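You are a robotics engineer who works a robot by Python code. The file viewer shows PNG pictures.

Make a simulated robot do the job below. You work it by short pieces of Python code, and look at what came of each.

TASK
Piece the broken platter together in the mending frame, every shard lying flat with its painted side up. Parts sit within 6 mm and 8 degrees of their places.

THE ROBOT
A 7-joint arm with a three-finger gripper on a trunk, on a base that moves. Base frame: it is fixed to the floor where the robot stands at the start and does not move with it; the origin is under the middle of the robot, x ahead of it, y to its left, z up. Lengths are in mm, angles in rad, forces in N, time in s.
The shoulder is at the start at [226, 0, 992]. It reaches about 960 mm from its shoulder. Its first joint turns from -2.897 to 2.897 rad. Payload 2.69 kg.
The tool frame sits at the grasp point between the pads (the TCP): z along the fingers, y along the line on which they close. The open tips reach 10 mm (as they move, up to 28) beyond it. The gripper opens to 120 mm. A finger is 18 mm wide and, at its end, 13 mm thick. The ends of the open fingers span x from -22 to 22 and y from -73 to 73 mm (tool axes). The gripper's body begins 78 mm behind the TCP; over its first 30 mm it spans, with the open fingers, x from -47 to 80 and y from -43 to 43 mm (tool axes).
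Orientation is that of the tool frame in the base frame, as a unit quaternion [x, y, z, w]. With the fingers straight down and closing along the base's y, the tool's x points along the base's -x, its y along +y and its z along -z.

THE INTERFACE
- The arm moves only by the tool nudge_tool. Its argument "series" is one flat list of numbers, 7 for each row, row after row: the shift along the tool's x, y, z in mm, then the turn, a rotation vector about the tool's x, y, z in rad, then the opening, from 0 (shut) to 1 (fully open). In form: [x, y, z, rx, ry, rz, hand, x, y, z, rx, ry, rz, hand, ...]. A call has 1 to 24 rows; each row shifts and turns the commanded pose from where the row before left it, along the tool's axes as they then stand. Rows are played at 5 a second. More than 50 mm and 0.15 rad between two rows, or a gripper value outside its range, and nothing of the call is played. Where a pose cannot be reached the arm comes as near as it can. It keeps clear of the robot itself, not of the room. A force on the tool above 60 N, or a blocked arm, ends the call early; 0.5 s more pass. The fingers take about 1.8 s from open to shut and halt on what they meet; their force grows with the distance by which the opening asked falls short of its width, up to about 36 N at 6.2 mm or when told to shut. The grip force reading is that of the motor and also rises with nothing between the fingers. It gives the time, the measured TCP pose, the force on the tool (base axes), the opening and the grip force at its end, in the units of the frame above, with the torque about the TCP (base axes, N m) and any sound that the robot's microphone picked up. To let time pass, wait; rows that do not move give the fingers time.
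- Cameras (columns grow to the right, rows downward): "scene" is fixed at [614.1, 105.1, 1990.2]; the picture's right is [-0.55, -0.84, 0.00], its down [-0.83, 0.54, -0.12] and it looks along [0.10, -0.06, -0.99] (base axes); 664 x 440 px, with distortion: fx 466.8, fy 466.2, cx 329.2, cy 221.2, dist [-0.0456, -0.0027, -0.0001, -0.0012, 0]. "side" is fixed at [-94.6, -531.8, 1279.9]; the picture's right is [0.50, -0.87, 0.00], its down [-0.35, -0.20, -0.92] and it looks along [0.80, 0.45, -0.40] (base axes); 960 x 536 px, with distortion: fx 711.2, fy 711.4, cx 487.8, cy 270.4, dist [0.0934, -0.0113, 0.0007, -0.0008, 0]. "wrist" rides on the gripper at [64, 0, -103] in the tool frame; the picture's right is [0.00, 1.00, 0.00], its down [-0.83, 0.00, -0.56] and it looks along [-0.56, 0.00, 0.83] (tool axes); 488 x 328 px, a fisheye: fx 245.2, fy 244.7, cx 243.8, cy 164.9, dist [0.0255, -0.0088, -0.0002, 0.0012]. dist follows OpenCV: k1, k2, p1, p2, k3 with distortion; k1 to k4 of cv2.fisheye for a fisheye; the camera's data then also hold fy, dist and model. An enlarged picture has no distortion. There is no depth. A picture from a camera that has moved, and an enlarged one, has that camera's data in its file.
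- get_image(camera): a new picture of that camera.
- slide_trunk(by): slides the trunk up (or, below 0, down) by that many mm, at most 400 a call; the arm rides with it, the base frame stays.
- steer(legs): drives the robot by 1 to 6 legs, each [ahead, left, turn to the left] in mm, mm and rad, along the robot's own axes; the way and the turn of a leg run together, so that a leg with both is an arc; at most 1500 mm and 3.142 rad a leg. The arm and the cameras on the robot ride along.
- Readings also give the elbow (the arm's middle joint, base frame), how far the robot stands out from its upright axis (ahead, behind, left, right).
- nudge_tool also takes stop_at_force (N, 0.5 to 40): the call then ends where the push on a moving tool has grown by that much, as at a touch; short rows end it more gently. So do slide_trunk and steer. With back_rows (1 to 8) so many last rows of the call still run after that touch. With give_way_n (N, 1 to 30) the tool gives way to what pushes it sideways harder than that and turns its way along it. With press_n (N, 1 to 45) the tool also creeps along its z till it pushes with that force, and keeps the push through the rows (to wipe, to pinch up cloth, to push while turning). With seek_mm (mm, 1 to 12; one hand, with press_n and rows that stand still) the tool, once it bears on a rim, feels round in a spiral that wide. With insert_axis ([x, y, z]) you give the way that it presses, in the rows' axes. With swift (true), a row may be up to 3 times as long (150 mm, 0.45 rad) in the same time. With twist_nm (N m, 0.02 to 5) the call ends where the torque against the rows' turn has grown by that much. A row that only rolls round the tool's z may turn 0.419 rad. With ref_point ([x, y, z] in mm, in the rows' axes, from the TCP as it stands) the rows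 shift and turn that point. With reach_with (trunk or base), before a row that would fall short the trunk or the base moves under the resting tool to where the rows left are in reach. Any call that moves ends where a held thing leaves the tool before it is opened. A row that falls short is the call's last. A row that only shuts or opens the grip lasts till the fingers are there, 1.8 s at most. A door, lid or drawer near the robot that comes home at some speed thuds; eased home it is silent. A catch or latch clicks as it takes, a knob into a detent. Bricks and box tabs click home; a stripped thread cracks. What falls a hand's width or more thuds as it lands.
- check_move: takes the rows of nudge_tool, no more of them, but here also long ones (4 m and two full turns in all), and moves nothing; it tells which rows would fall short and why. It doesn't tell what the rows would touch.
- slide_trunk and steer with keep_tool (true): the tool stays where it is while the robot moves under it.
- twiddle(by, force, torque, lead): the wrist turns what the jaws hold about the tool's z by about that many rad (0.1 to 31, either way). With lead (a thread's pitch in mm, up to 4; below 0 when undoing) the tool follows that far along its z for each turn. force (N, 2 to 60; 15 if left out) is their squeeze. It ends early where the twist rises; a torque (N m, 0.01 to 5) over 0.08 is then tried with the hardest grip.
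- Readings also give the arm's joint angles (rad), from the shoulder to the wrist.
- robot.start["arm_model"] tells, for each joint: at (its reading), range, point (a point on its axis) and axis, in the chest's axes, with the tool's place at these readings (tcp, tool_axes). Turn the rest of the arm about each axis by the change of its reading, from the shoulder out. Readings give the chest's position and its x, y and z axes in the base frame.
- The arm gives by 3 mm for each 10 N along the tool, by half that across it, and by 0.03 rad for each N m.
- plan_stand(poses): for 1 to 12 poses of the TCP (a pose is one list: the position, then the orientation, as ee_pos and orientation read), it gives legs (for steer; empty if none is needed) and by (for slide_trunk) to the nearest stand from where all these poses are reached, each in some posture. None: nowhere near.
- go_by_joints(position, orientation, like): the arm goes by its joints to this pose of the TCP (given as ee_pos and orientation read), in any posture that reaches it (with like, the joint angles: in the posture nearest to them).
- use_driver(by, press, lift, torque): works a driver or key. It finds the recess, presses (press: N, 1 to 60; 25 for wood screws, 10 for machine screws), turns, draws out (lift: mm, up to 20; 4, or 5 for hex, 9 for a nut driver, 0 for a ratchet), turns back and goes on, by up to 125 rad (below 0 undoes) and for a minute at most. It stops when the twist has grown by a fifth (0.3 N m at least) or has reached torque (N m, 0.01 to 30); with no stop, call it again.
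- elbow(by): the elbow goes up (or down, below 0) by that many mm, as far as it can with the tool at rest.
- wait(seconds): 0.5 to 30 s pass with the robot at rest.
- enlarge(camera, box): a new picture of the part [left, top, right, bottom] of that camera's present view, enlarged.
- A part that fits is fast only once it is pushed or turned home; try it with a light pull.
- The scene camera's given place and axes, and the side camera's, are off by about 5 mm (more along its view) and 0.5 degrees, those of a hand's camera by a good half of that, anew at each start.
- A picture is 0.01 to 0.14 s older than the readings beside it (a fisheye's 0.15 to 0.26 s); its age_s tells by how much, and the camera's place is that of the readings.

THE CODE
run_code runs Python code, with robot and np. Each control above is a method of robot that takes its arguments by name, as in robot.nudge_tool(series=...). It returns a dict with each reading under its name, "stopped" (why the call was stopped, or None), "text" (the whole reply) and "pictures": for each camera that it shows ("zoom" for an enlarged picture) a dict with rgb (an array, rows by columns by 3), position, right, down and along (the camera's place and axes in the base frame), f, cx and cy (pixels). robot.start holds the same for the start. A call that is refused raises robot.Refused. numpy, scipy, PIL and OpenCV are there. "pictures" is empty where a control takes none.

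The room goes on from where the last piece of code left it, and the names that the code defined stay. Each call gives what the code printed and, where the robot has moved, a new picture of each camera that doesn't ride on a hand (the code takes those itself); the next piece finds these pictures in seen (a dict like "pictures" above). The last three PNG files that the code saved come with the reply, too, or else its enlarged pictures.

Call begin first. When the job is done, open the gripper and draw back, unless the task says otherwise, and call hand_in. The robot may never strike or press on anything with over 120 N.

Request:
begin()

```text
The code runs in /workdir/runs/start0.
t: 0.0
ee_pos: [448.6, 223.5, 983.0]
orientation: [0.0, 1.0, 0.0, 0.0]
force: [-0.8, -0.5, 0.1]
ft_torque: [-0.03, 0.02, 0.02]
gripper_width: 120.1
grasp_force: 0.0
joint angles: [-1.981, 1.855, 1.009, 2.203, -2.147, -1.82, -0.379]
elbow: [117.8, 323.0, 1109.4]
trunk travel left (down, up): [-569.0, 45.0]
robot x, y, heading: [1.6, 2.7, -0.004]
stands out: [496.0, 306.0, 399.0, 306.0]
chest position: [126.4, -0.6, 991.1]
chest axes: [[1.0, 0.0, 0.0], [0.0, 1.0, 0.0], [0.0, 0.0, 1.0]]
at 0 s; pictures: scene, side
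```

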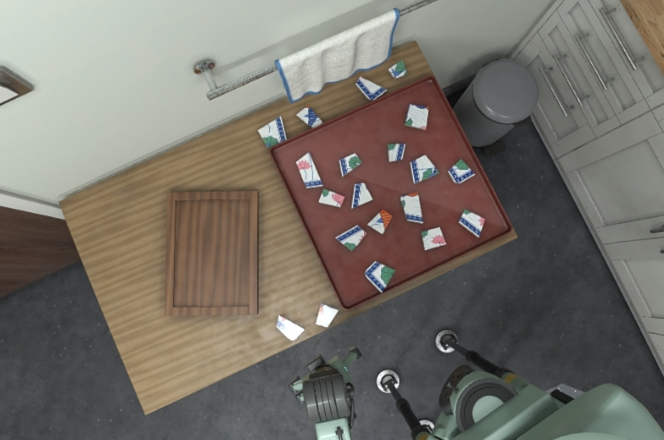

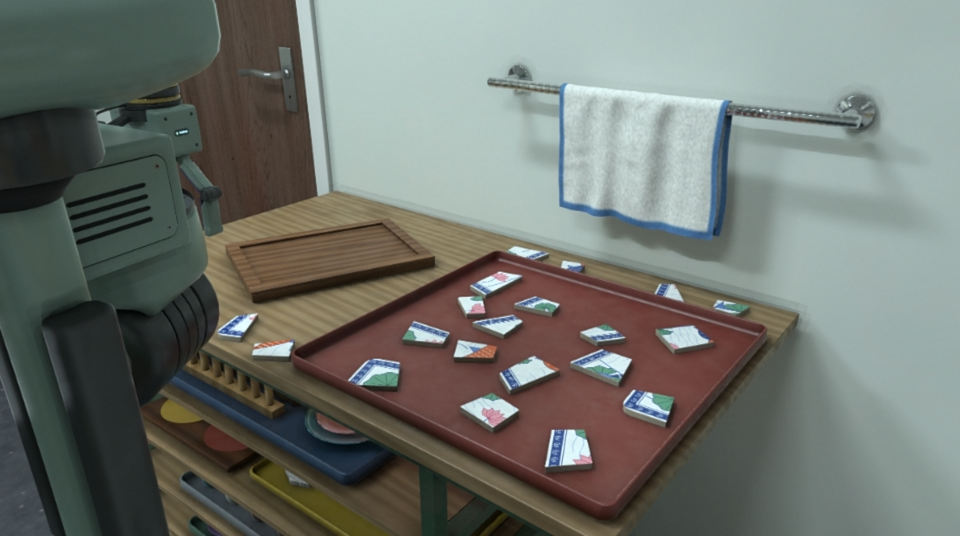

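```python
import cv2, os
from PIL import Image
print(robot.start.keys())
print(robot.start['arm_model'])
print(os.getcwd())
r=robot.enlarge(camera='scene', box=[240,40,530,350])
p=r['pictures']['zoom']; print(p['rgb'].shape, {k:v for k,v in p.items() if k!='rgb'})
r=robot.enlarge(camera='scene', box=[140,170,290,330])
p=r['pictures']['zoom']; print(p['rgb'].shape, {k:v for k,v in p.items() if k!='rgb'})
r=robot.enlarge(camera='side', box=[200,200,800,536])
p=r['pictures']['zoom']; print(p['rgb'].shape, {k:v for k,v in p.items() if k!='rgb'})
print(r['text'])
```

```text
dict_keys(['stopped', 'text', 't', 'ee_pos', 'orientation', 'force', 'ft_torque', 'gripper_width', 'grasp_force', 'joint angles', 'elbow', 'trunk travel left (down, up)', 'robot x, y, heading', 'stands out', 'chest position', 'chest axes', 'pictures', 'arm_model'])
{'at': [-1.98008, 1.85494, 1.0095, 2.20295, -2.1471, -1.82003, -0.37961], 'range': [[-2.86234, 2.86234], [-1.15192, 2.16421], [-2.56563, 2.56563], [0.03491, 2.56563], [-2.86234, 2.86234], [-2.00713, 2.00713], [-3.00197, 3.00197]], 'point': [[100.0, 0.0, 100.0], [100.0, 0.0, 0.0], [58.7, 95.1, 30.3], [-8.0, 324.1, 119.0], [102.2, 312.0, 166.0], [322.6, 224.1, 226.4], [322.6, 224.1, 156.4]], 'axis': [[0.0, 0.0, -1.0], [0.9174, 0.398, 0.0], [-0.382, 0.8806, 0.2804], [0.3939, 0.4296, -0.8126], [0.9002, -0.3589, 0.2466], [-0.3704, -0.9289, 0.0], [0.0, 0.0, -1.0]], 'slides': [False, False, False, False, False, False, False], 'tcp': [322.6, 224.1, -9.0], 'tool_axes': [[-1.0, -0.0002, 0.0], [-0.0002, 1.0, 0.0], [0.0, 0.0, -1.0]]}
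/workdir/runs/start0
(441, 664, 3) {'position': array([ 614.1,  105.1, 1990.2]), 'right': array([-0.5473, -0.8369,  0.    ]), 'down': array([-0.8312,  0.5436, -0.1165]), 'along': array([ 0.0975, -0.0638, -0.9932]), 'f': 652.2, 'cx': 251.9, 'cy': 257.8, 'age_s': 0.022}
(441, 664, 3) {'position': array([ 614.1,  105.1, 1990.2]), 'right': array([-0.5473, -0.8369,  0.    ]), 'down': array([-0.8312,  0.5436, -0.1165]), 'along': array([ 0.0975, -0.0638, -0.9932]), 'f': 1272.5, 'cx': 645.5, 'cy': 140.8, 'age_s': 0.022}
(538, 960, 3) {'position': array([ -94.6, -531.8, 1279.9]), 'right': array([ 0.496 , -0.8683,  0.    ]), 'down': array([-0.3462, -0.1977, -0.9171]), 'along': array([ 0.7963,  0.4548, -0.3987]), 'f': 1150.2, 'cx': 460.6, 'cy': 113.7, 'age_s': 0.032}
1.62 times; it has an f, cx and cy of its own
at 0 s; pictures: 002_zoom.png, 003_zoom.png, 004_zoom.png
```

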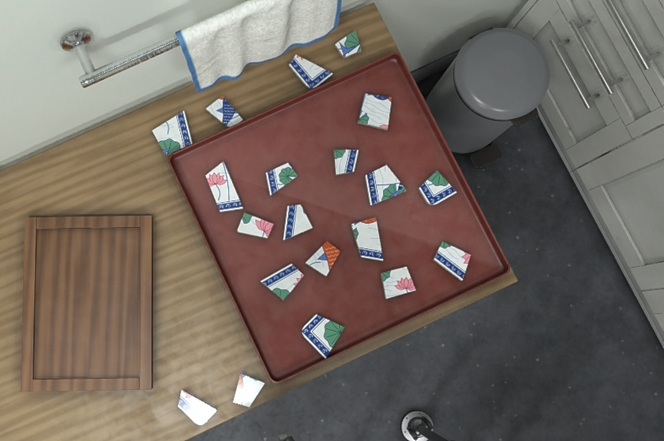

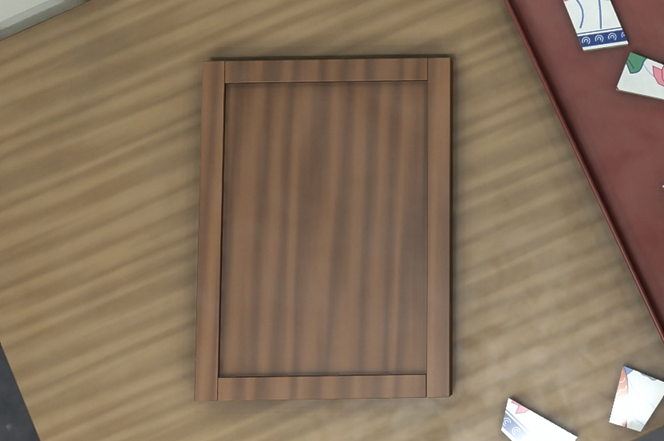

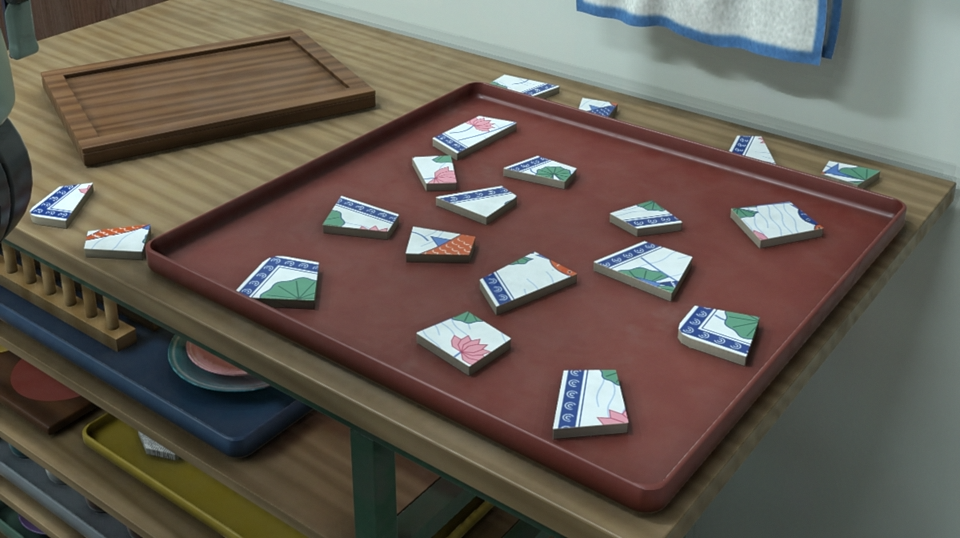

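```python
import pickle
def proj(p,P):
    P=np.asarray(P,float); d=P-p['position']
    z=d@p['along']
    return np.stack([p['cx']+p['f']*(d@p['right'])/z, p['cy']+p['f']*(d@p['down'])/z],-1)
def ray(p,uv):
    uv=np.asarray(uv,float)
    return ((uv[...,0:1]-p['cx'])/p['f'])*p['right']+((uv[...,1:2]-p['cy'])/p['f'])*p['down']+p['along']
def hit(p,uv,z):
    d=ray(p,uv); t=(z-p['position'][2])/d[...,2:3]
    return p['position']+t*d
def tri(obs):
    A=np.zeros((3,3));b=np.zeros(3)
    for p,uv in obs:
        d=ray(p,uv);d=d/np.linalg.norm(d);M=np.eye(3)-np.outer(d,d);A+=M;b+=M@p['position']
    X=np.linalg.solve(A,b)
    return X,[np.round(proj(p,X)-uv,1) for p,uv in obs]
def zoom(cam,box):
    return robot.enlarge(camera=cam,box=[int(round(b)) for b in box])['pictures']['zoom']
def save(name,im):
    Image.fromarray(np.asarray(im).astype(np.uint8)).save(name)
zs=zoom('scene',[240,40,530,350]); zd=zoom('side',[200,200,800,536])
print(tri([(zs,(416,291)),(zd,(470,374))]))
print(tri([(zs,(153,214)),(zd,(375,93))]))
print(tri([(zs,(154,388)),(zd,(84,151))]))
print(tri([(zs,(515,280)),(zd,(660,545))]))
tiles=[]
for y in range(40,345,66):
    for x in range(150,520,100):
        tiles.append(zoom('scene',[x,y,x+110,y+73]))
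print(len(tiles),tiles[0]['f'],tiles[0]['rgb'].shape)
```

```text
(array([ 512.55507415, -194.64738879,  771.0531338 ]), [array([-0.3,  0.7]), array([ 2.1, -0.3])])
(array([899.8628861 , 141.53095274, 785.56710753]), [array([-0.8,  2.5]), array([ 4.4, -0.7])])
(array([627.02029286, 310.24943129, 785.20264257]), [array([-0.5,  2.5]), array([ 4.9, -0.1])])
(array([ 428.57784664, -369.15053404,  761.62216588]), [array([ 0.7, -1.3]), array([-4.3,  1. ])])
20 2736.0 (441, 664, 3)
at 0 s; pictures: 024_zoom.png, 025_zoom.png, 026_zoom.png
```

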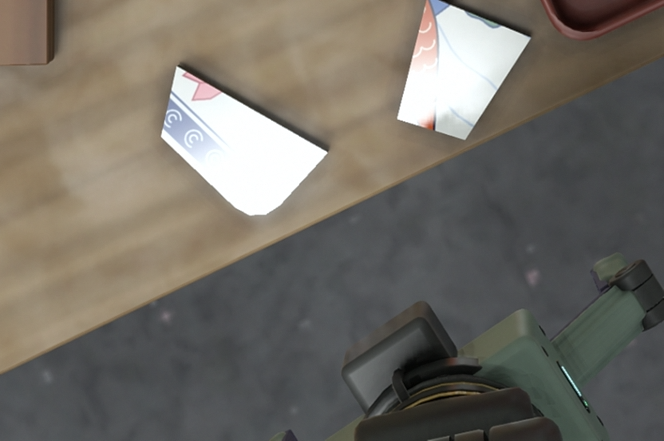

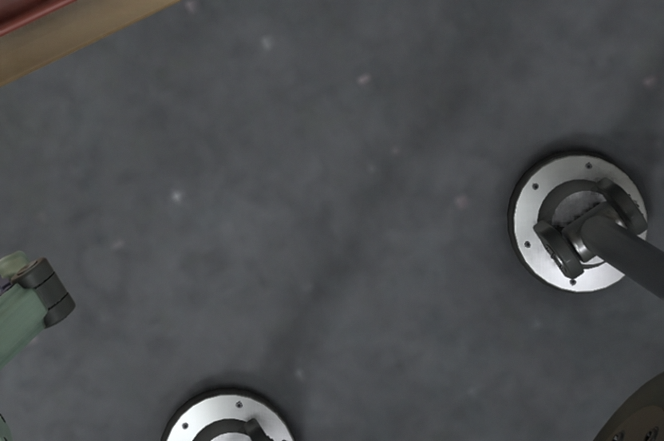

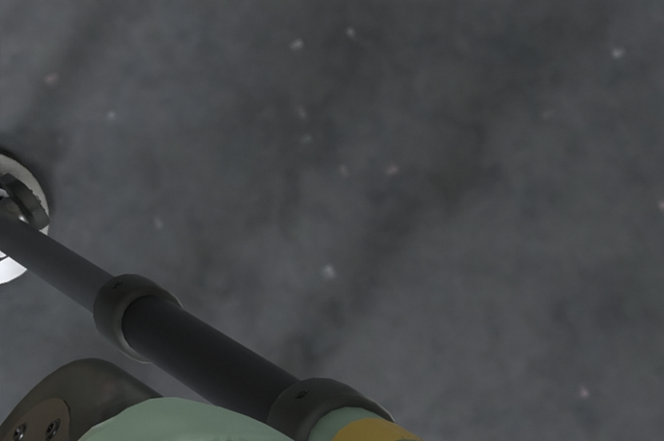

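```python
def ortho(pics,x0,x1,y0,y1,z,res):
    # image: up=+x, left=+y
    xs=np.arange(x1,x0,-res); ys=np.arange(y1,y0,-res)
    X,Y=np.meshgrid(xs,ys,indexing='ij'); P=np.stack([X,Y,np.full_like(X,z)],-1)
    out=np.zeros(X.shape+(3,),np.float32); best=np.zeros(X.shape)
    for p in pics:
        uv=proj(p,P).astype(np.float32); h,w=p['rgb'].shape[:2]
        m=np.minimum(np.minimum(uv[...,0],w-1-uv[...,0]),np.minimum(uv[...,1],h-1-uv[...,1]))
        if m.max()<=0: continue
        im=cv2.remap(p['rgb'],uv[...,0],uv[...,1],cv2.INTER_CUBIC)
        s=m>best; out[s]=im[s]; best[s]=m[s]
    return out.astype(np.uint8)
O=ortho(tiles,400,1080,-400,520,773,0.5)
save('ortho.png',O); print(O.shape)
```

```text
(1360, 1840, 3)
at 0 s; pictures: ortho.png
```

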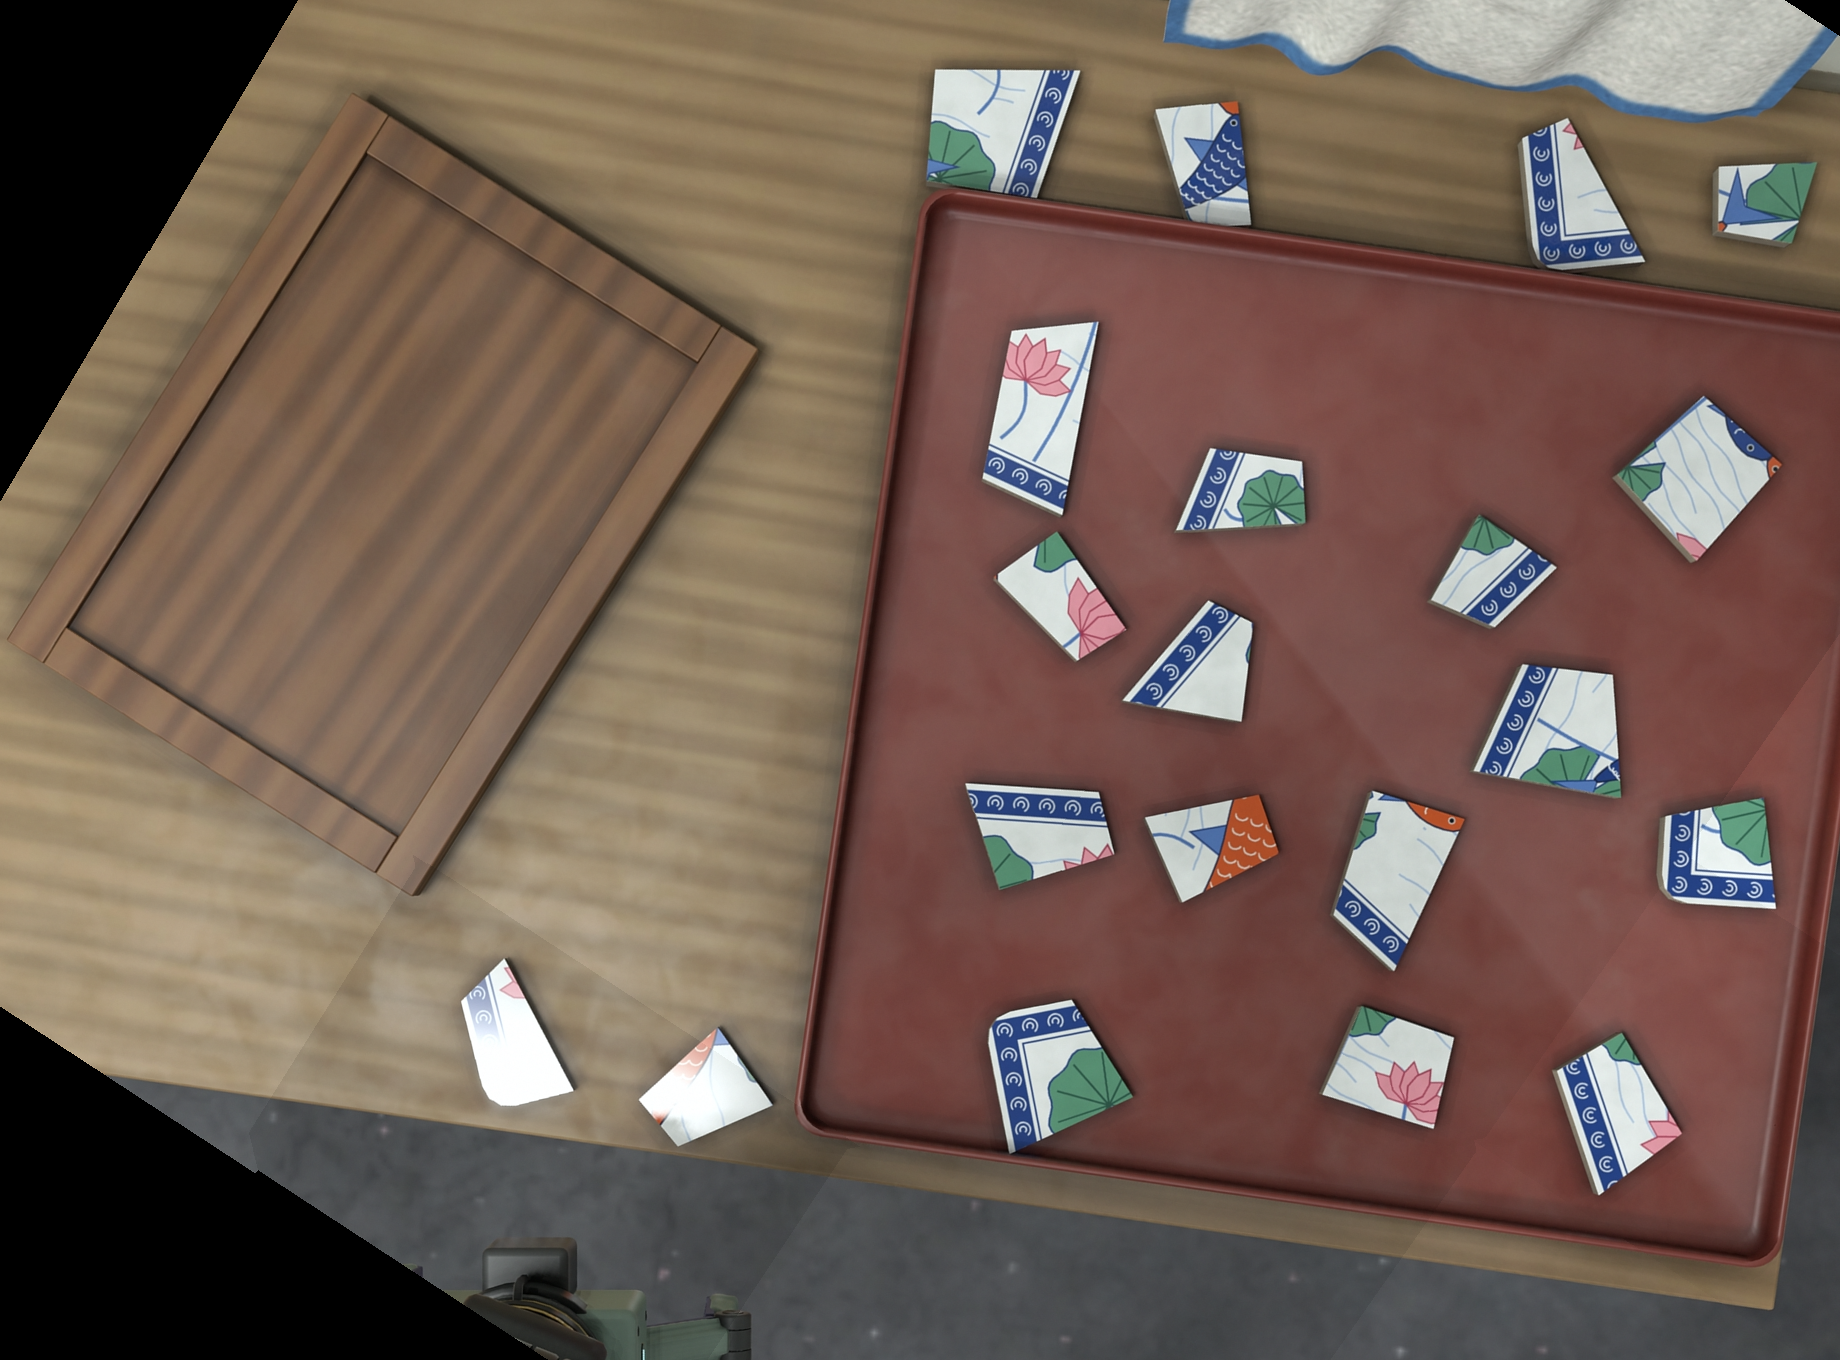

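```python
import time
r=robot.get_image(camera='wrist'); p=r['pictures']['wrist']; print({k:v for k,v in p.items() if k!='rgb'})
save('w.png',cv2.resize(p['rgb'],None,fx=2,fy=2,interpolation=cv2.INTER_CUBIC))
z=zoom('side',[100,60,340,260]); save('s.png',z['rgb'])
z=zoom('side',[220,420,420,536]); save('s2.png',z['rgb'])
print(os.cpu_count())
```

```text
{'position': array([ 383.8,  224. , 1085.4]), 'right': array([-5.4e-03,  1.0e+00, -6.0e-04]), 'down': array([0.8316, 0.0048, 0.5554]), 'along': array([ 0.5554,  0.0025, -0.8316]), 'f': 245.2, 'cx': 243.8, 'cy': 164.9, 'fy': 244.7, 'dist': array([ 0.0255, -0.0088, -0.0002,  0.0012]), 'model': 'fisheye', 'age_s': 0.184}
2
at 0 s; pictures: w.png, s.png, s2.png
```

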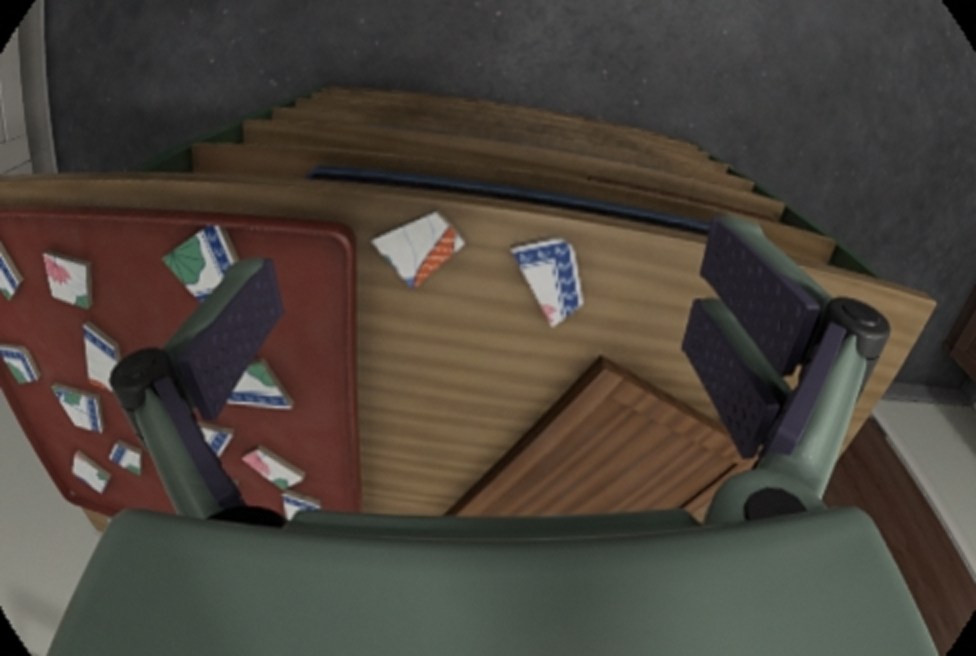

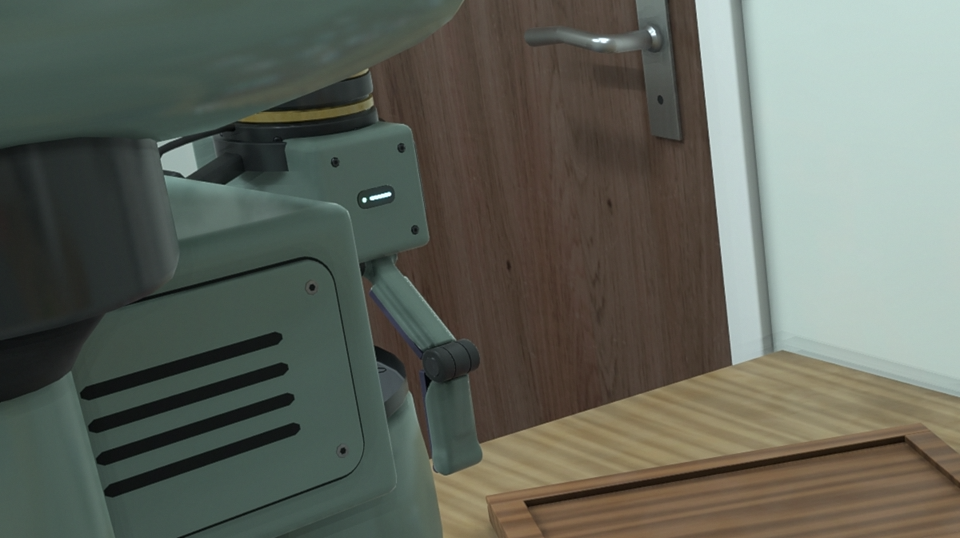

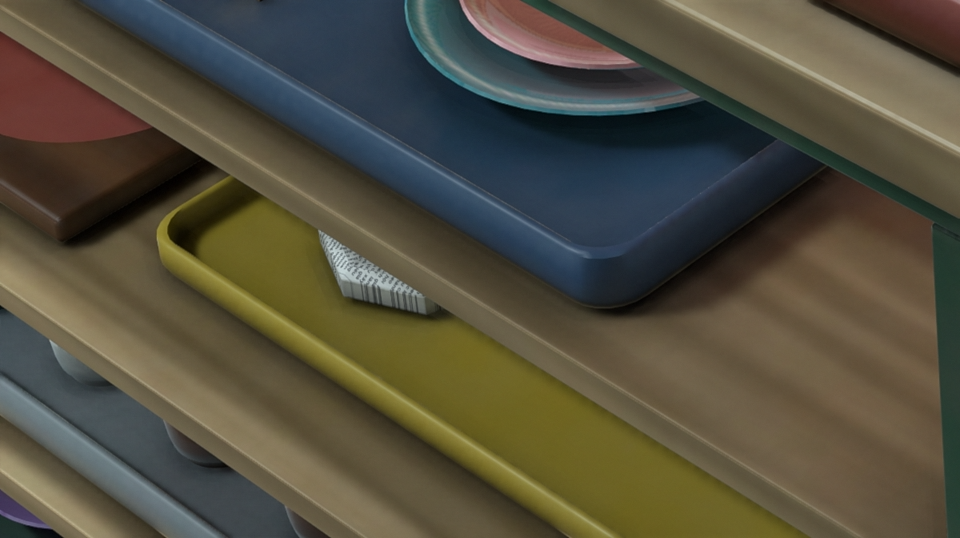

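```python
from scipy import ndimage as ndi
from PIL import ImageDraw, ImageFont
raw={
'A':[(935,69),(1080,70),(1036,198),(926,183)],
'B':[(1156,109),(1238,101),(1252,226),(1190,222)],
'C':[(1522,137),(1568,118),(1645,262),(1536,272)],
'D':[(1718,167),(1817,162),(1795,243),(1718,232)],
'E':[(1011,330),(1099,321),(1063,513),(983,477)],
'F':[(1211,448),(1302,461),(1307,522),(1176,531)],
'G':[(1705,396),(1783,465),(1696,561),(1617,475)],
'H':[(1479,515),(1557,566),(1494,627),(1431,599)],
'I':[(1058,531),(1127,629),(1078,660),(997,576)],
'J':[(1209,600),(1252,622),(1242,721),(1123,701)],
'K':[(1522,664),(1613,673),(1622,797),(1474,770)],
'L':[(965,783),(1100,792),(1115,853),(1000,889)],
'M':[(1145,817),(1260,795),(1279,853),(1183,902)],
'N':[(1372,791),(1466,819),(1396,969),(1335,913)],
'O':[(1665,815),(1764,798),(1777,908),(1662,903)],
'P':[(1073,1000),(1134,1095),(1011,1152),(988,1015)],
'Q':[(1363,1006),(1455,1035),(1435,1128),(1323,1093)],
'R':[(1622,1033),(1682,1133),(1601,1194),(1556,1070)],
'S':[(505,959),(574,1090),(486,1110),(461,1000)],
'T':[(719,1026),(773,1105),(678,1146),(639,1099)]}
poly0={k:np.array([[1080-r*0.5,520-c*0.5] for c,r in v]) for k,v in raw.items()}
def area(P): return 0.5*np.sum(P[:,0]*np.roll(P[:,1],-1)-P[:,1]*np.roll(P[:,0],-1))
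for k in poly0:
    if area(poly0[k])<0: poly0[k]=poly0[k][::-1].copy()
print(sum(area(P) for P in poly0.values()))
font=ImageFont.load_default(size=18)
ims=[]
for k,P in poly0.items():
    c=P.mean(0); res=0.3
    im=ortho(tiles,c[0]-57,c[0]+57,c[1]-57,c[1]+57,773,res)[:380,:380]
    im=Image.fromarray(im); d=ImageDraw.Draw(im)
    uv=np.stack([(c[1]+57-P[:,1])/res,(c[0]+57-P[:,0])/res],1)
    L=np.linalg.norm(np.roll(P,-1,0)-P,axis=1)
    for i in range(4):
        m=(uv[i]+uv[(i+1)%4])/2; m=m+(m-190)/np.linalg.norm(m-190)*25
        d.text(tuple(m-[20,8]),'%d:%.0f'%(i,L[i]),fill=(255,255,0),font=font)
    d.text((5,5),k,fill=(0,255,255),font=font)
    ims.append(np.array(im))
    e=np.roll(P,-1,0)-P; a=np.arctan2(e[:,1],e[:,0]); ang=180-np.degrees((a-np.roll(a,1))%(2*np.pi))
    print(k,np.round(c),round(area(P)),np.round(L,1),np.round(ang,0))
save('sheet.png',np.vstack([np.hstack(ims[i*5:i*5+5]) for i in range(4)]))
```

```text
52923.875
A [1015.   23.] 3910 [55.5 67.7 72.5 57.2] [ 93. 101.  71.  94.]
B [998. -84.] 2154 [31.1 62.9 41.2 59. ] [110.  80.  91.  79.]
C [ 981. -264.] 2868 [54.7 81.6 24.9 67.9] [ 91.  67.  96. 107.]
D [ 980. -361.] 1614 [38.9 42.  49.6 32.5] [98. 97. 72. 93.]
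E [875.   0.] 3668 [43.9 97.7 44.2 74.8] [103.  76.  74. 107.]
F [ 835. -104.] 2006 [65.7 30.6 46.  45. ] [ 63.  89. 103. 105.]
G [ 843. -330.] 3412 [58.4 64.8 52.1 59.1] [89. 85. 89. 97.]
H [ 792. -225.] 1826 [34.5 43.8 46.6 48.4] [ 84. 112.  77.  87.]
I [780. -12.] 1964 [58.3 29.  59.9 37.9] [ 82. 102.  87.  89.]
J [750. -83.] 2277 [60.3 49.8 24.2 66.3] [ 59.  86. 111. 103.]
K [ 717. -259.] 3523 [75.2 62.2 45.7 58.2] [ 76.  76. 100. 109.]
L [665.  -2.] 2694 [60.3 31.4 67.6 55.8] [ 91.  94. 108.  68.]
M [659. -88.] 2139 [53.9 30.5 58.5 46.6] [87. 99. 97. 77.]
N [ 644. -176.] 3197 [41.4 82.8 49.  63.7] [116.  72.  82.  90.]
O [ 652. -338.] 2656 [57.6 55.4 50.2 44. ] [ 91.  81.  87. 102.]
P [547.  -6.] 3394 [69.5 67.8 56.4 43.2] [ 90.  75.  82. 113.]
Q [ 547. -177.] 2535 [58.7 47.6 48.2 47.9] [83. 85. 95. 97.]
R [ 526. -288.] 2701 [66.  50.7 58.3 37.8] [99. 73. 96. 92.]
S [560. 267.] 2347 [56.4 45.1 74.  30.1] [120.  90.  75.  75.]
T [533. 169.] 2041 [30.5 51.7 47.8 54.2] [ 93. 106.  79.  82.]
at 0 s; pictures: sheet.png
```

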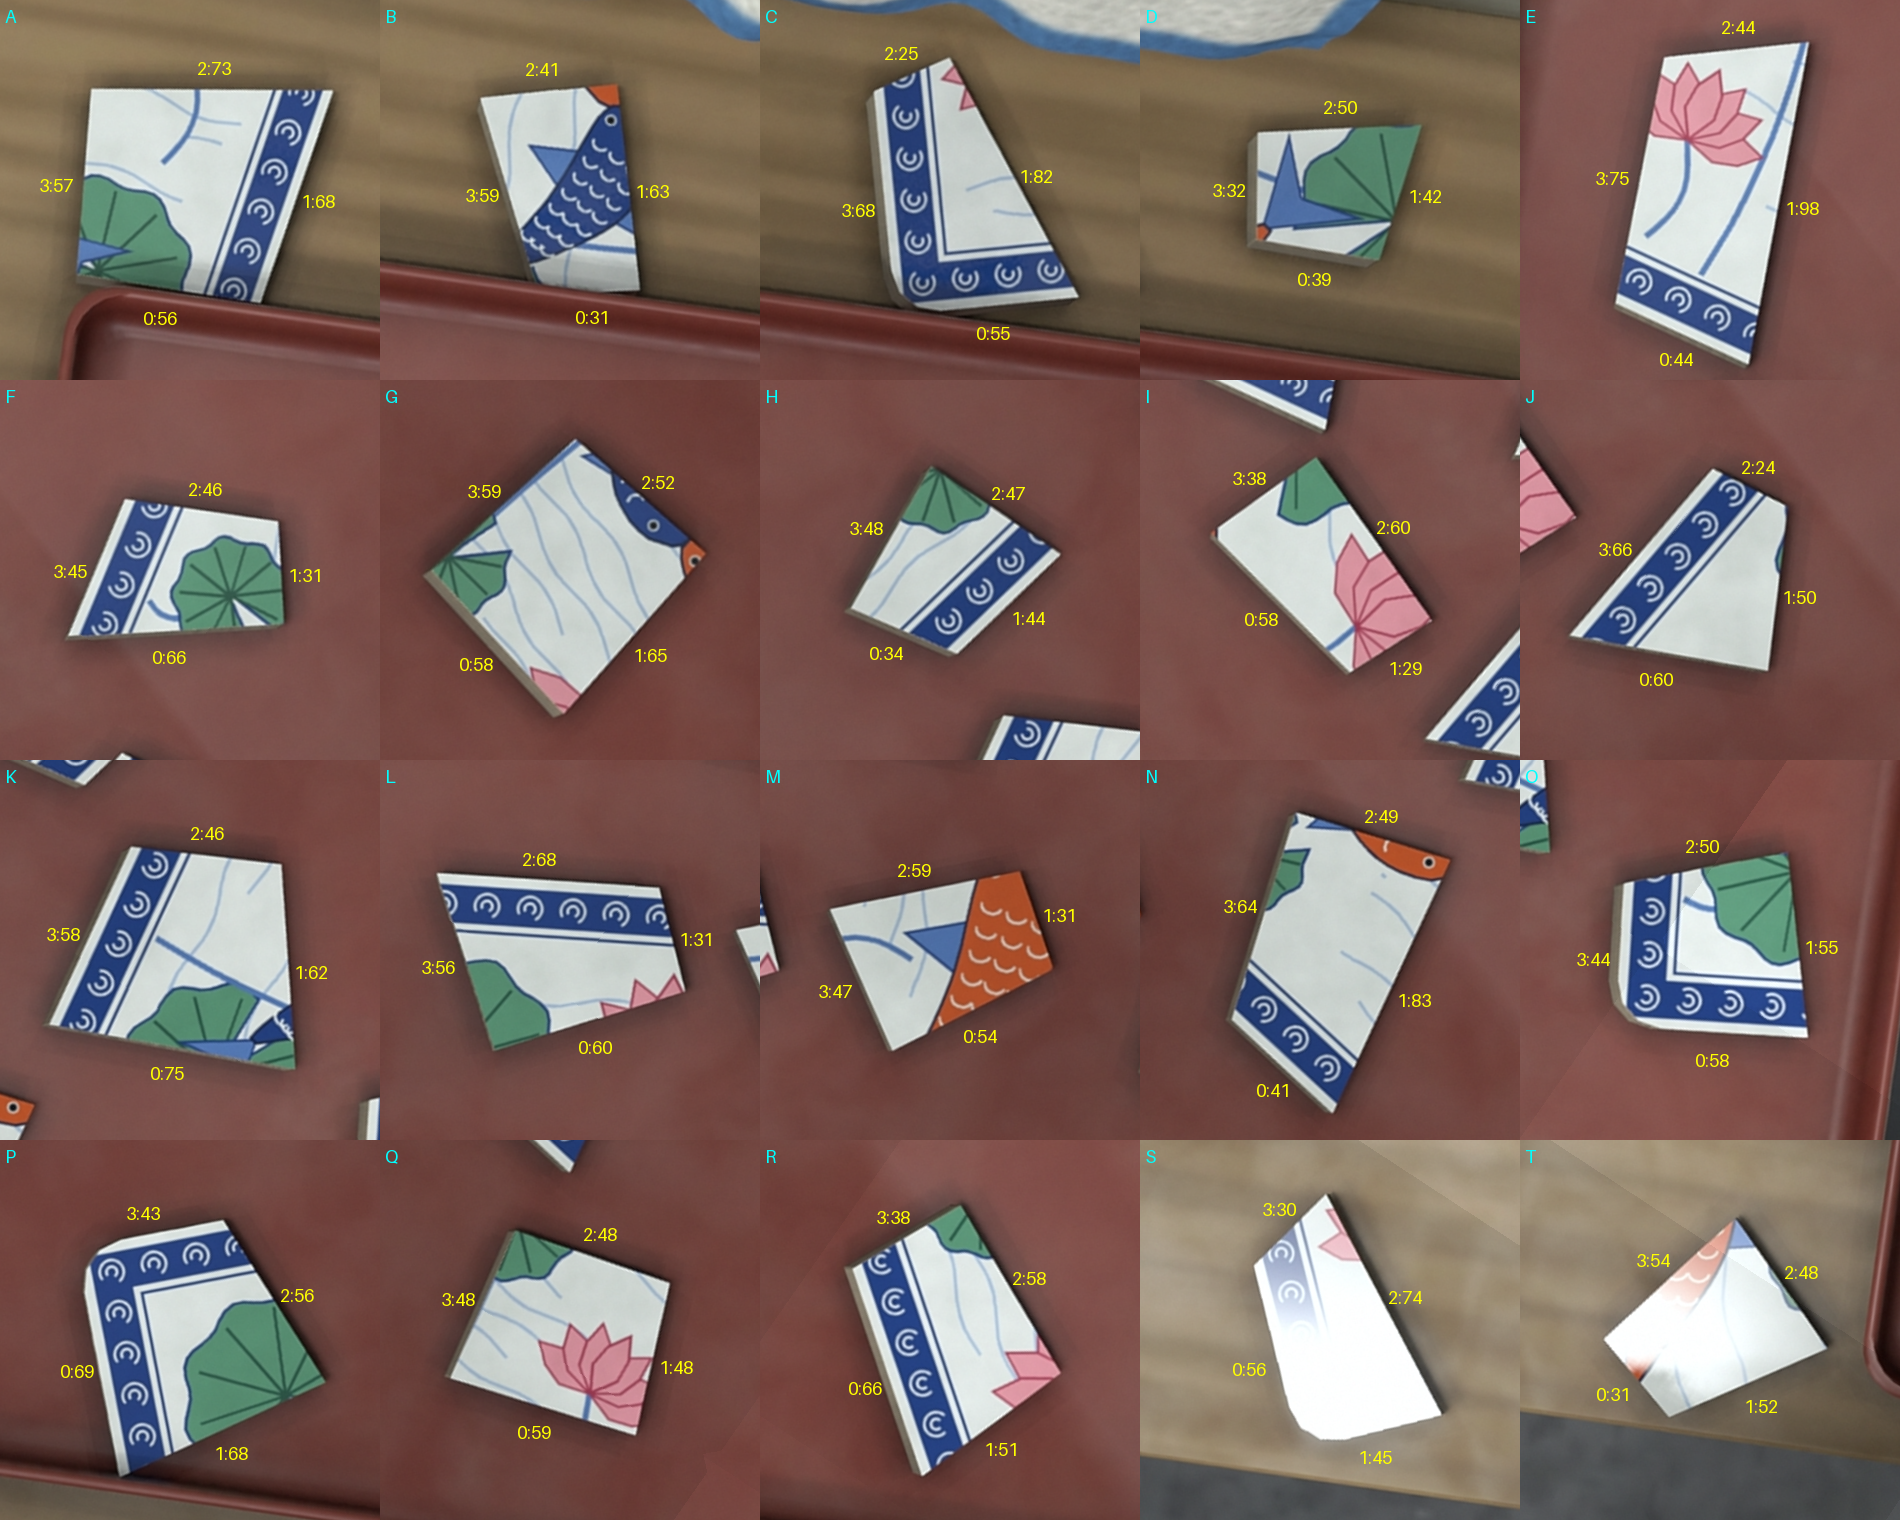

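```python
zs2=zoom('scene',[180,0,450,130]); zd2=zoom('side',[470,40,900,340])
save('a.png',zs2['rgb']); save('b.png',zd2['rgb'])
from scipy.spatial.transform import Rotation as Rot
def Rdown(yaw):
    # tool x at heading yaw (rad) in the base, tool z down
    x=np.array([np.cos(yaw),np.sin(yaw),0]); z=np.array([0,0,-1.]); return np.stack([x,np.cross(z,x),z],1)
def pose(p,yaw): return list(map(float,p))+list(Rot.from_matrix(Rdown(yaw)).as_quat())
for ps in ([[1000,336,800],[980,-361,790],[1015,23,790]],[[1000,336,800],[547,-6,790],[526,-288,790],[843,-330,790],[660,320,800]],[[1000,336,800],[980,-361,790],[1015,23,790],[547,-6,790],[526,-288,790]]):
    print(robot.plan_stand(poses=[pose(p,np.pi) for p in ps])['text'])
```

```text
legs: None
by: None
legs: None
by: None
legs: None
by: None
at 0 s; pictures: scene, side, a.png, b.png
```

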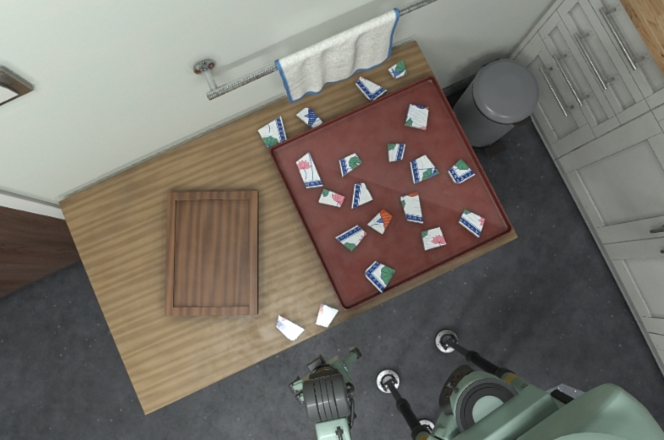

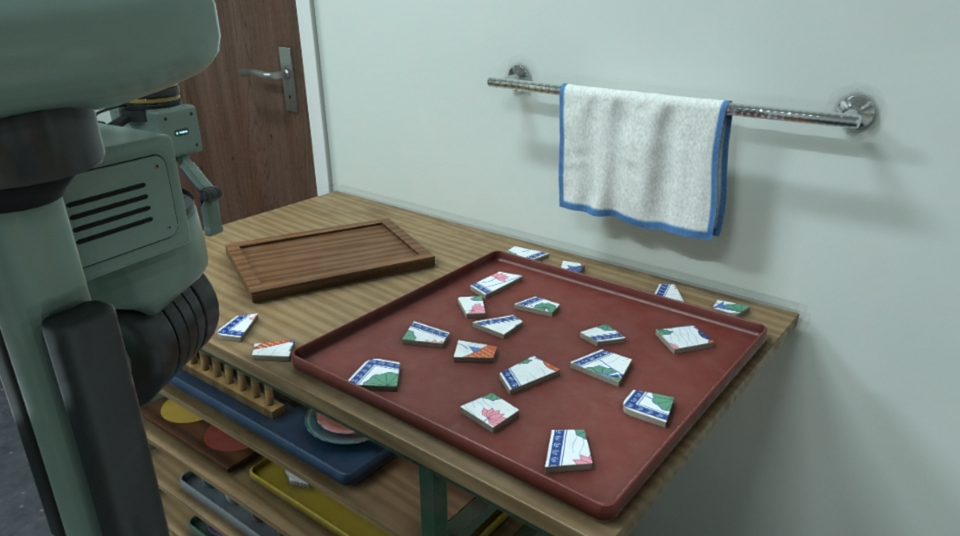

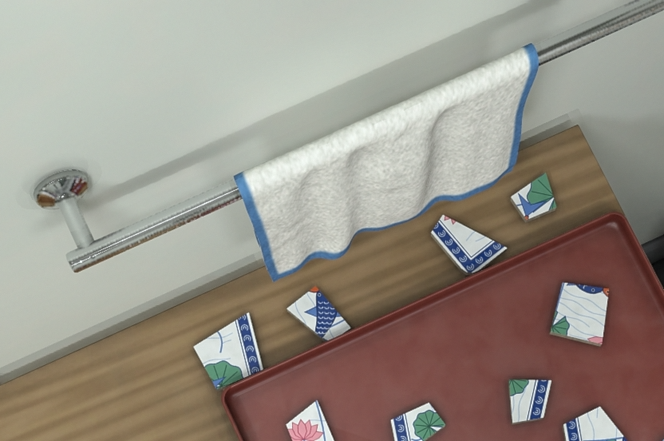

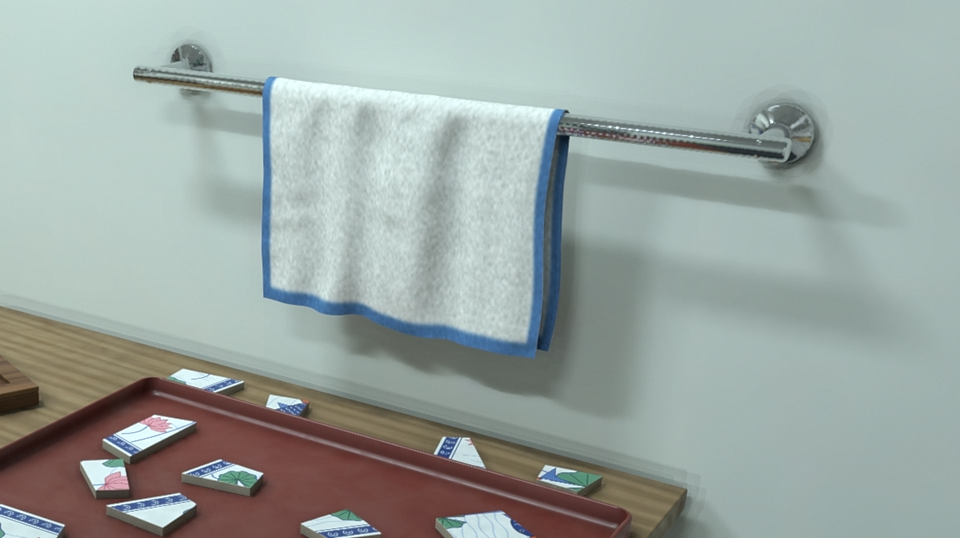

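```python
for n,a,b in [('rail end',(72,262),(135,73)),('towel bl',(274,281),(263,296)),('towel br',(516,168),(535,357)),('towel tl',(236,177),(268,79)),('towel tr',(534,45),(562,111)),('table corner',(580,125),(687,490)),('mount',(62,188),(191,68)),('tray corner',(615,214),(630,512))]:
    print(n,tri([(zs2,a),(zd2,b)]))
for p in ([1000,336,800],[980,-361,790],[1015,23,790],[547,-6,790],[526,-288,790],[843,-330,790],[660,320,800],[832,328,800],[560,267,790]):
    print(p,robot.plan_stand(poses=[pose(p,np.pi)])['text'].replace('\n',' '))
```

```text
rail end (array([1050.77085985,  115.9477616 , 1079.5794762 ]), [array([-2. ,  5.3]), array([ 4.7, -1.2])])
towel bl (array([1018.57841869,  -45.61052272,  880.50211356]), [array([-1.1,  2.5]), array([ 2.8, -0.7])])
towel br (array([ 984.39732037, -319.48462839,  879.94075524]), [array([-1.4,  2.2]), array([ 3., -1.])])
towel tl (array([1034.5003076 ,  -36.84232952, 1088.38325068]), [array([-2.6,  5.7]), array([ 5.3, -1.8])])
towel tr (array([ 996.65340407, -312.67610715, 1089.21670135]), [array([-2. ,  3.1]), array([ 3.5, -1.6])])
table corner (array([1025.99593863, -454.7603885 ,  765.78943552]), [array([-0.6,  1. ]), array([ 1.5, -0.4])])
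mount (array([1112.96655532,   87.37146842, 1078.07792665]), [array([-1.1,  2.9]), array([ 2.5, -0.7])])
tray corner (array([ 912.70251492, -421.52078071,  786.36151459]), [array([ 0.8, -1.1]), array([-1.6,  0.6])])
[1000, 336, 800] legs: [[225.0, 525.0, 0.0]] by: 0.0
[980, -361, 790] legs: [[225.0, -375.0, 0.0]] by: 0.0
[1015, 23, 790] legs: [[150.0, 0.0, 0.0]] by: 0.0
[547, -6, 790] legs: [] by: 0.0
[526, -288, 790] legs: [] by: 0.0
[843, -330, 790] legs: [[150.0, 0.0, 0.0]] by: 0.0
[660, 320, 800] legs: [] by: 0.0
[832, 328, 800] legs: [[150.0, 0.0, 0.0]] by: 0.0
[560, 267, 790] legs: [] by: 0.0
at 0 s; pictures: scene, side
```

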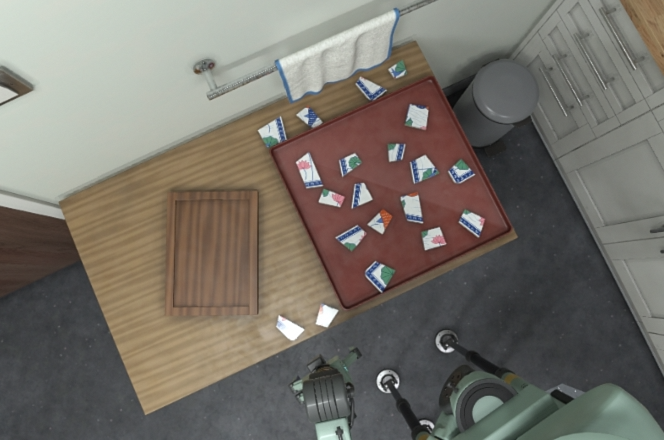

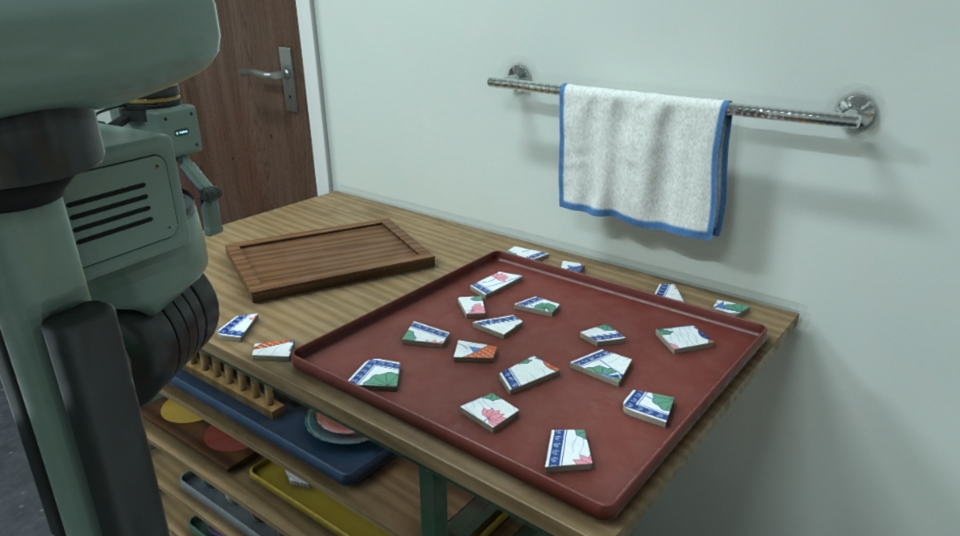

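```python
zw=zoom('wrist',[175,85,305,175]); print({k:v for k,v in zw.items() if k!='rgb'})
a=ortho([zw],480,620,110,330,773,0.25); b=ortho(tiles,480,620,110,330,773,0.25)
save('a.png',np.vstack([a,b]))
```

```text
{'position': array([ 383.8,  224. , 1085.4]), 'right': array([-5.4e-03,  1.0e+00, -6.0e-04]), 'down': array([0.8316, 0.0048, 0.5554]), 'along': array([ 0.5554,  0.0025, -0.8316]), 'f': 869.7, 'cx': 258.7, 'cy': 376.2, 'age_s': 0.184}
at 0 s; pictures: a.png
```

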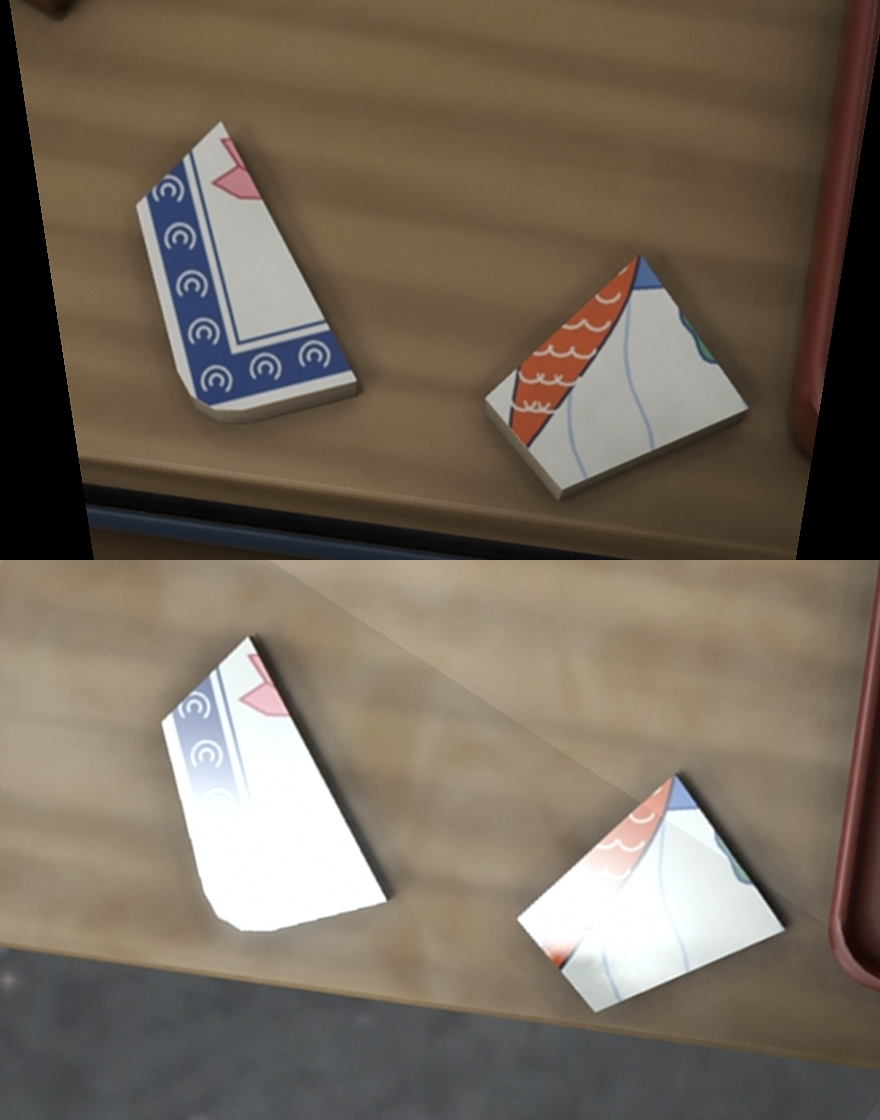

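```python
RES=0.25; HALF=65
tex={}; loc={}; cen0={}
for k,P in poly0.items():
    c=P.mean(0); cen0[k]=c; loc[k]=P-c
    if k in 'ST':
        o=np.array([11.3,7.3]) if k=='S' else np.array([10.8,8.6])
        im=ortho([zw],c[0]+o[0]-HALF,c[0]+o[0]+HALF,c[1]+o[1]-HALF,c[1]+o[1]+HALF,773,RES)
        im=np.clip(im*1.3,0,255).astype(np.uint8)
    else: im=ortho(tiles,c[0]-HALF,c[0]+HALF,c[1]-HALF,c[1]+HALF,773,RES)
    tex[k]=im[:520,:520]
def samp(k,Q):
    Q=np.asarray(Q,np.float32).reshape(-1,1,2) if np.ndim(Q)<3 else Q.astype(np.float32)
    return cv2.remap(tex[k],(HALF-Q[...,1])/RES,(HALF-Q[...,0])/RES,cv2.INTER_LINEAR)
border={'A':[1],'E':[0],'F':[3],'H':[1],'J':[3],'K':[3],'L':[2],'N':[0],'R':[0],'C':[3,0],'O':[3,0],'P':[3,0],'S':[0,1]}
def R2(a): return np.array([[np.cos(a),-np.sin(a)],[np.sin(a),np.cos(a)]])
def attach(lay,k,i,k0,j,end='a',off=0,gap=1.0):
    # edge i of k against edge j of k0; end 'a': start of j meets end of i; 'b': end of j meets start of i
    a0,t0=lay[k0]; P0=loc[k0]@R2(a0).T+t0; A,B=P0[j],P0[(j+1)%4]; u=(B-A)/np.linalg.norm(B-A); n=np.array([u[1],-u[0]])
    C,D=loc[k][i],loc[k][(i+1)%4]; v=C-D
    a=np.arctan2(u[1],u[0])-np.arctan2(v[1],v[0])
    t=(A+u*off+n*gap-R2(a)@D) if end=='a' else (B-u*off+n*gap-R2(a)@C)
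    lay[k]=(a,t)
def render(lay,res=0.25,box=None,label=True):
    Ps={k:loc[k]@R2(a).T+t for k,(a,t) in lay.items()}
    al=np.vstack(list(Ps.values())); lo=al.min(0)-10; hi=al.max(0)+10
    if box is not None: lo,hi=np.array(box[:2]),np.array(box[2:])
    xs=np.arange(lo[0],hi[0],res); ys=np.arange(hi[1],lo[1],-res); X,Y=np.meshgrid(xs,ys); G=np.stack([X,Y],-1)
    out=np.full(X.shape+(3,),60,np.uint8)
    for k,(a,t) in lay.items():
        m=np.zeros(X.shape,np.uint8); uv=np.stack([(Ps[k][:,0]-lo[0])/res,(hi[1]-Ps[k][:,1])/res],1)
        cv2.fillPoly(m,[np.round(uv).astype(np.int32)],1)
        im=samp(k,(G-t)@R2(a)); out[m>0]=im[m>0]
    if label:
      for k in lay:
        P=Ps[k]; c=P.mean(0); f=lambda q:(int((q[0]-lo[0])/res),int((hi[1]-q[1])/res))
        cv2.putText(out,k,f(c),0,0.9,(255,0,255),2)
        if len(P)==4:
          for i in range(4):
            m=(P[i]+P[(i+1)%4])/2; m=m+(c-m)/np.linalg.norm(c-m)*4
            cv2.putText(out,str(i),f(m),0,0.5,(200,0,0),2)
    return out
def base(k,i):
    v=loc[k][(i+1)%4]-loc[k][i]; a=-np.arctan2(v[1],v[0]); return (a,-R2(a)@loc[k][i])
lay={'S':base('S',1)}
attach(lay,'E',3,'S',2,'a'); attach(lay,'J',0,'S',3,'b'); attach(lay,'F',2,'E',1,'a'); attach(lay,'N',3,'F',0,'a'); attach(lay,'K',2,'N',1,'a')
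lay['L']=base('L',2); lay['L']=(lay['L'][0],lay['L'][1]+[0,150]); attach(lay,'P',2,'L',3,'a')
lay['H']=base('H',1); lay['H']=(lay['H'][0],lay['H'][1]+[150,150]); attach(lay,'O',2,'H',2,'a'); attach(lay,'R',3,'O',1,'a')
for k,i,o in [('A',1,[0,280]),('C',0,[100,280]),('M',0,[180,330]),('B',0,[270,280]),('G',0,[330,280]),('D',0,[300,200]),('I',0,[300,130]),('Q',0,[300,50])]:
    b=base(k,i); lay[k]=(b[0],b[1]+o)
attach(lay,'T',3,'M',0,'a')
save('a.png',render(lay))
```

```text
at 0 s; pictures: a.png
```

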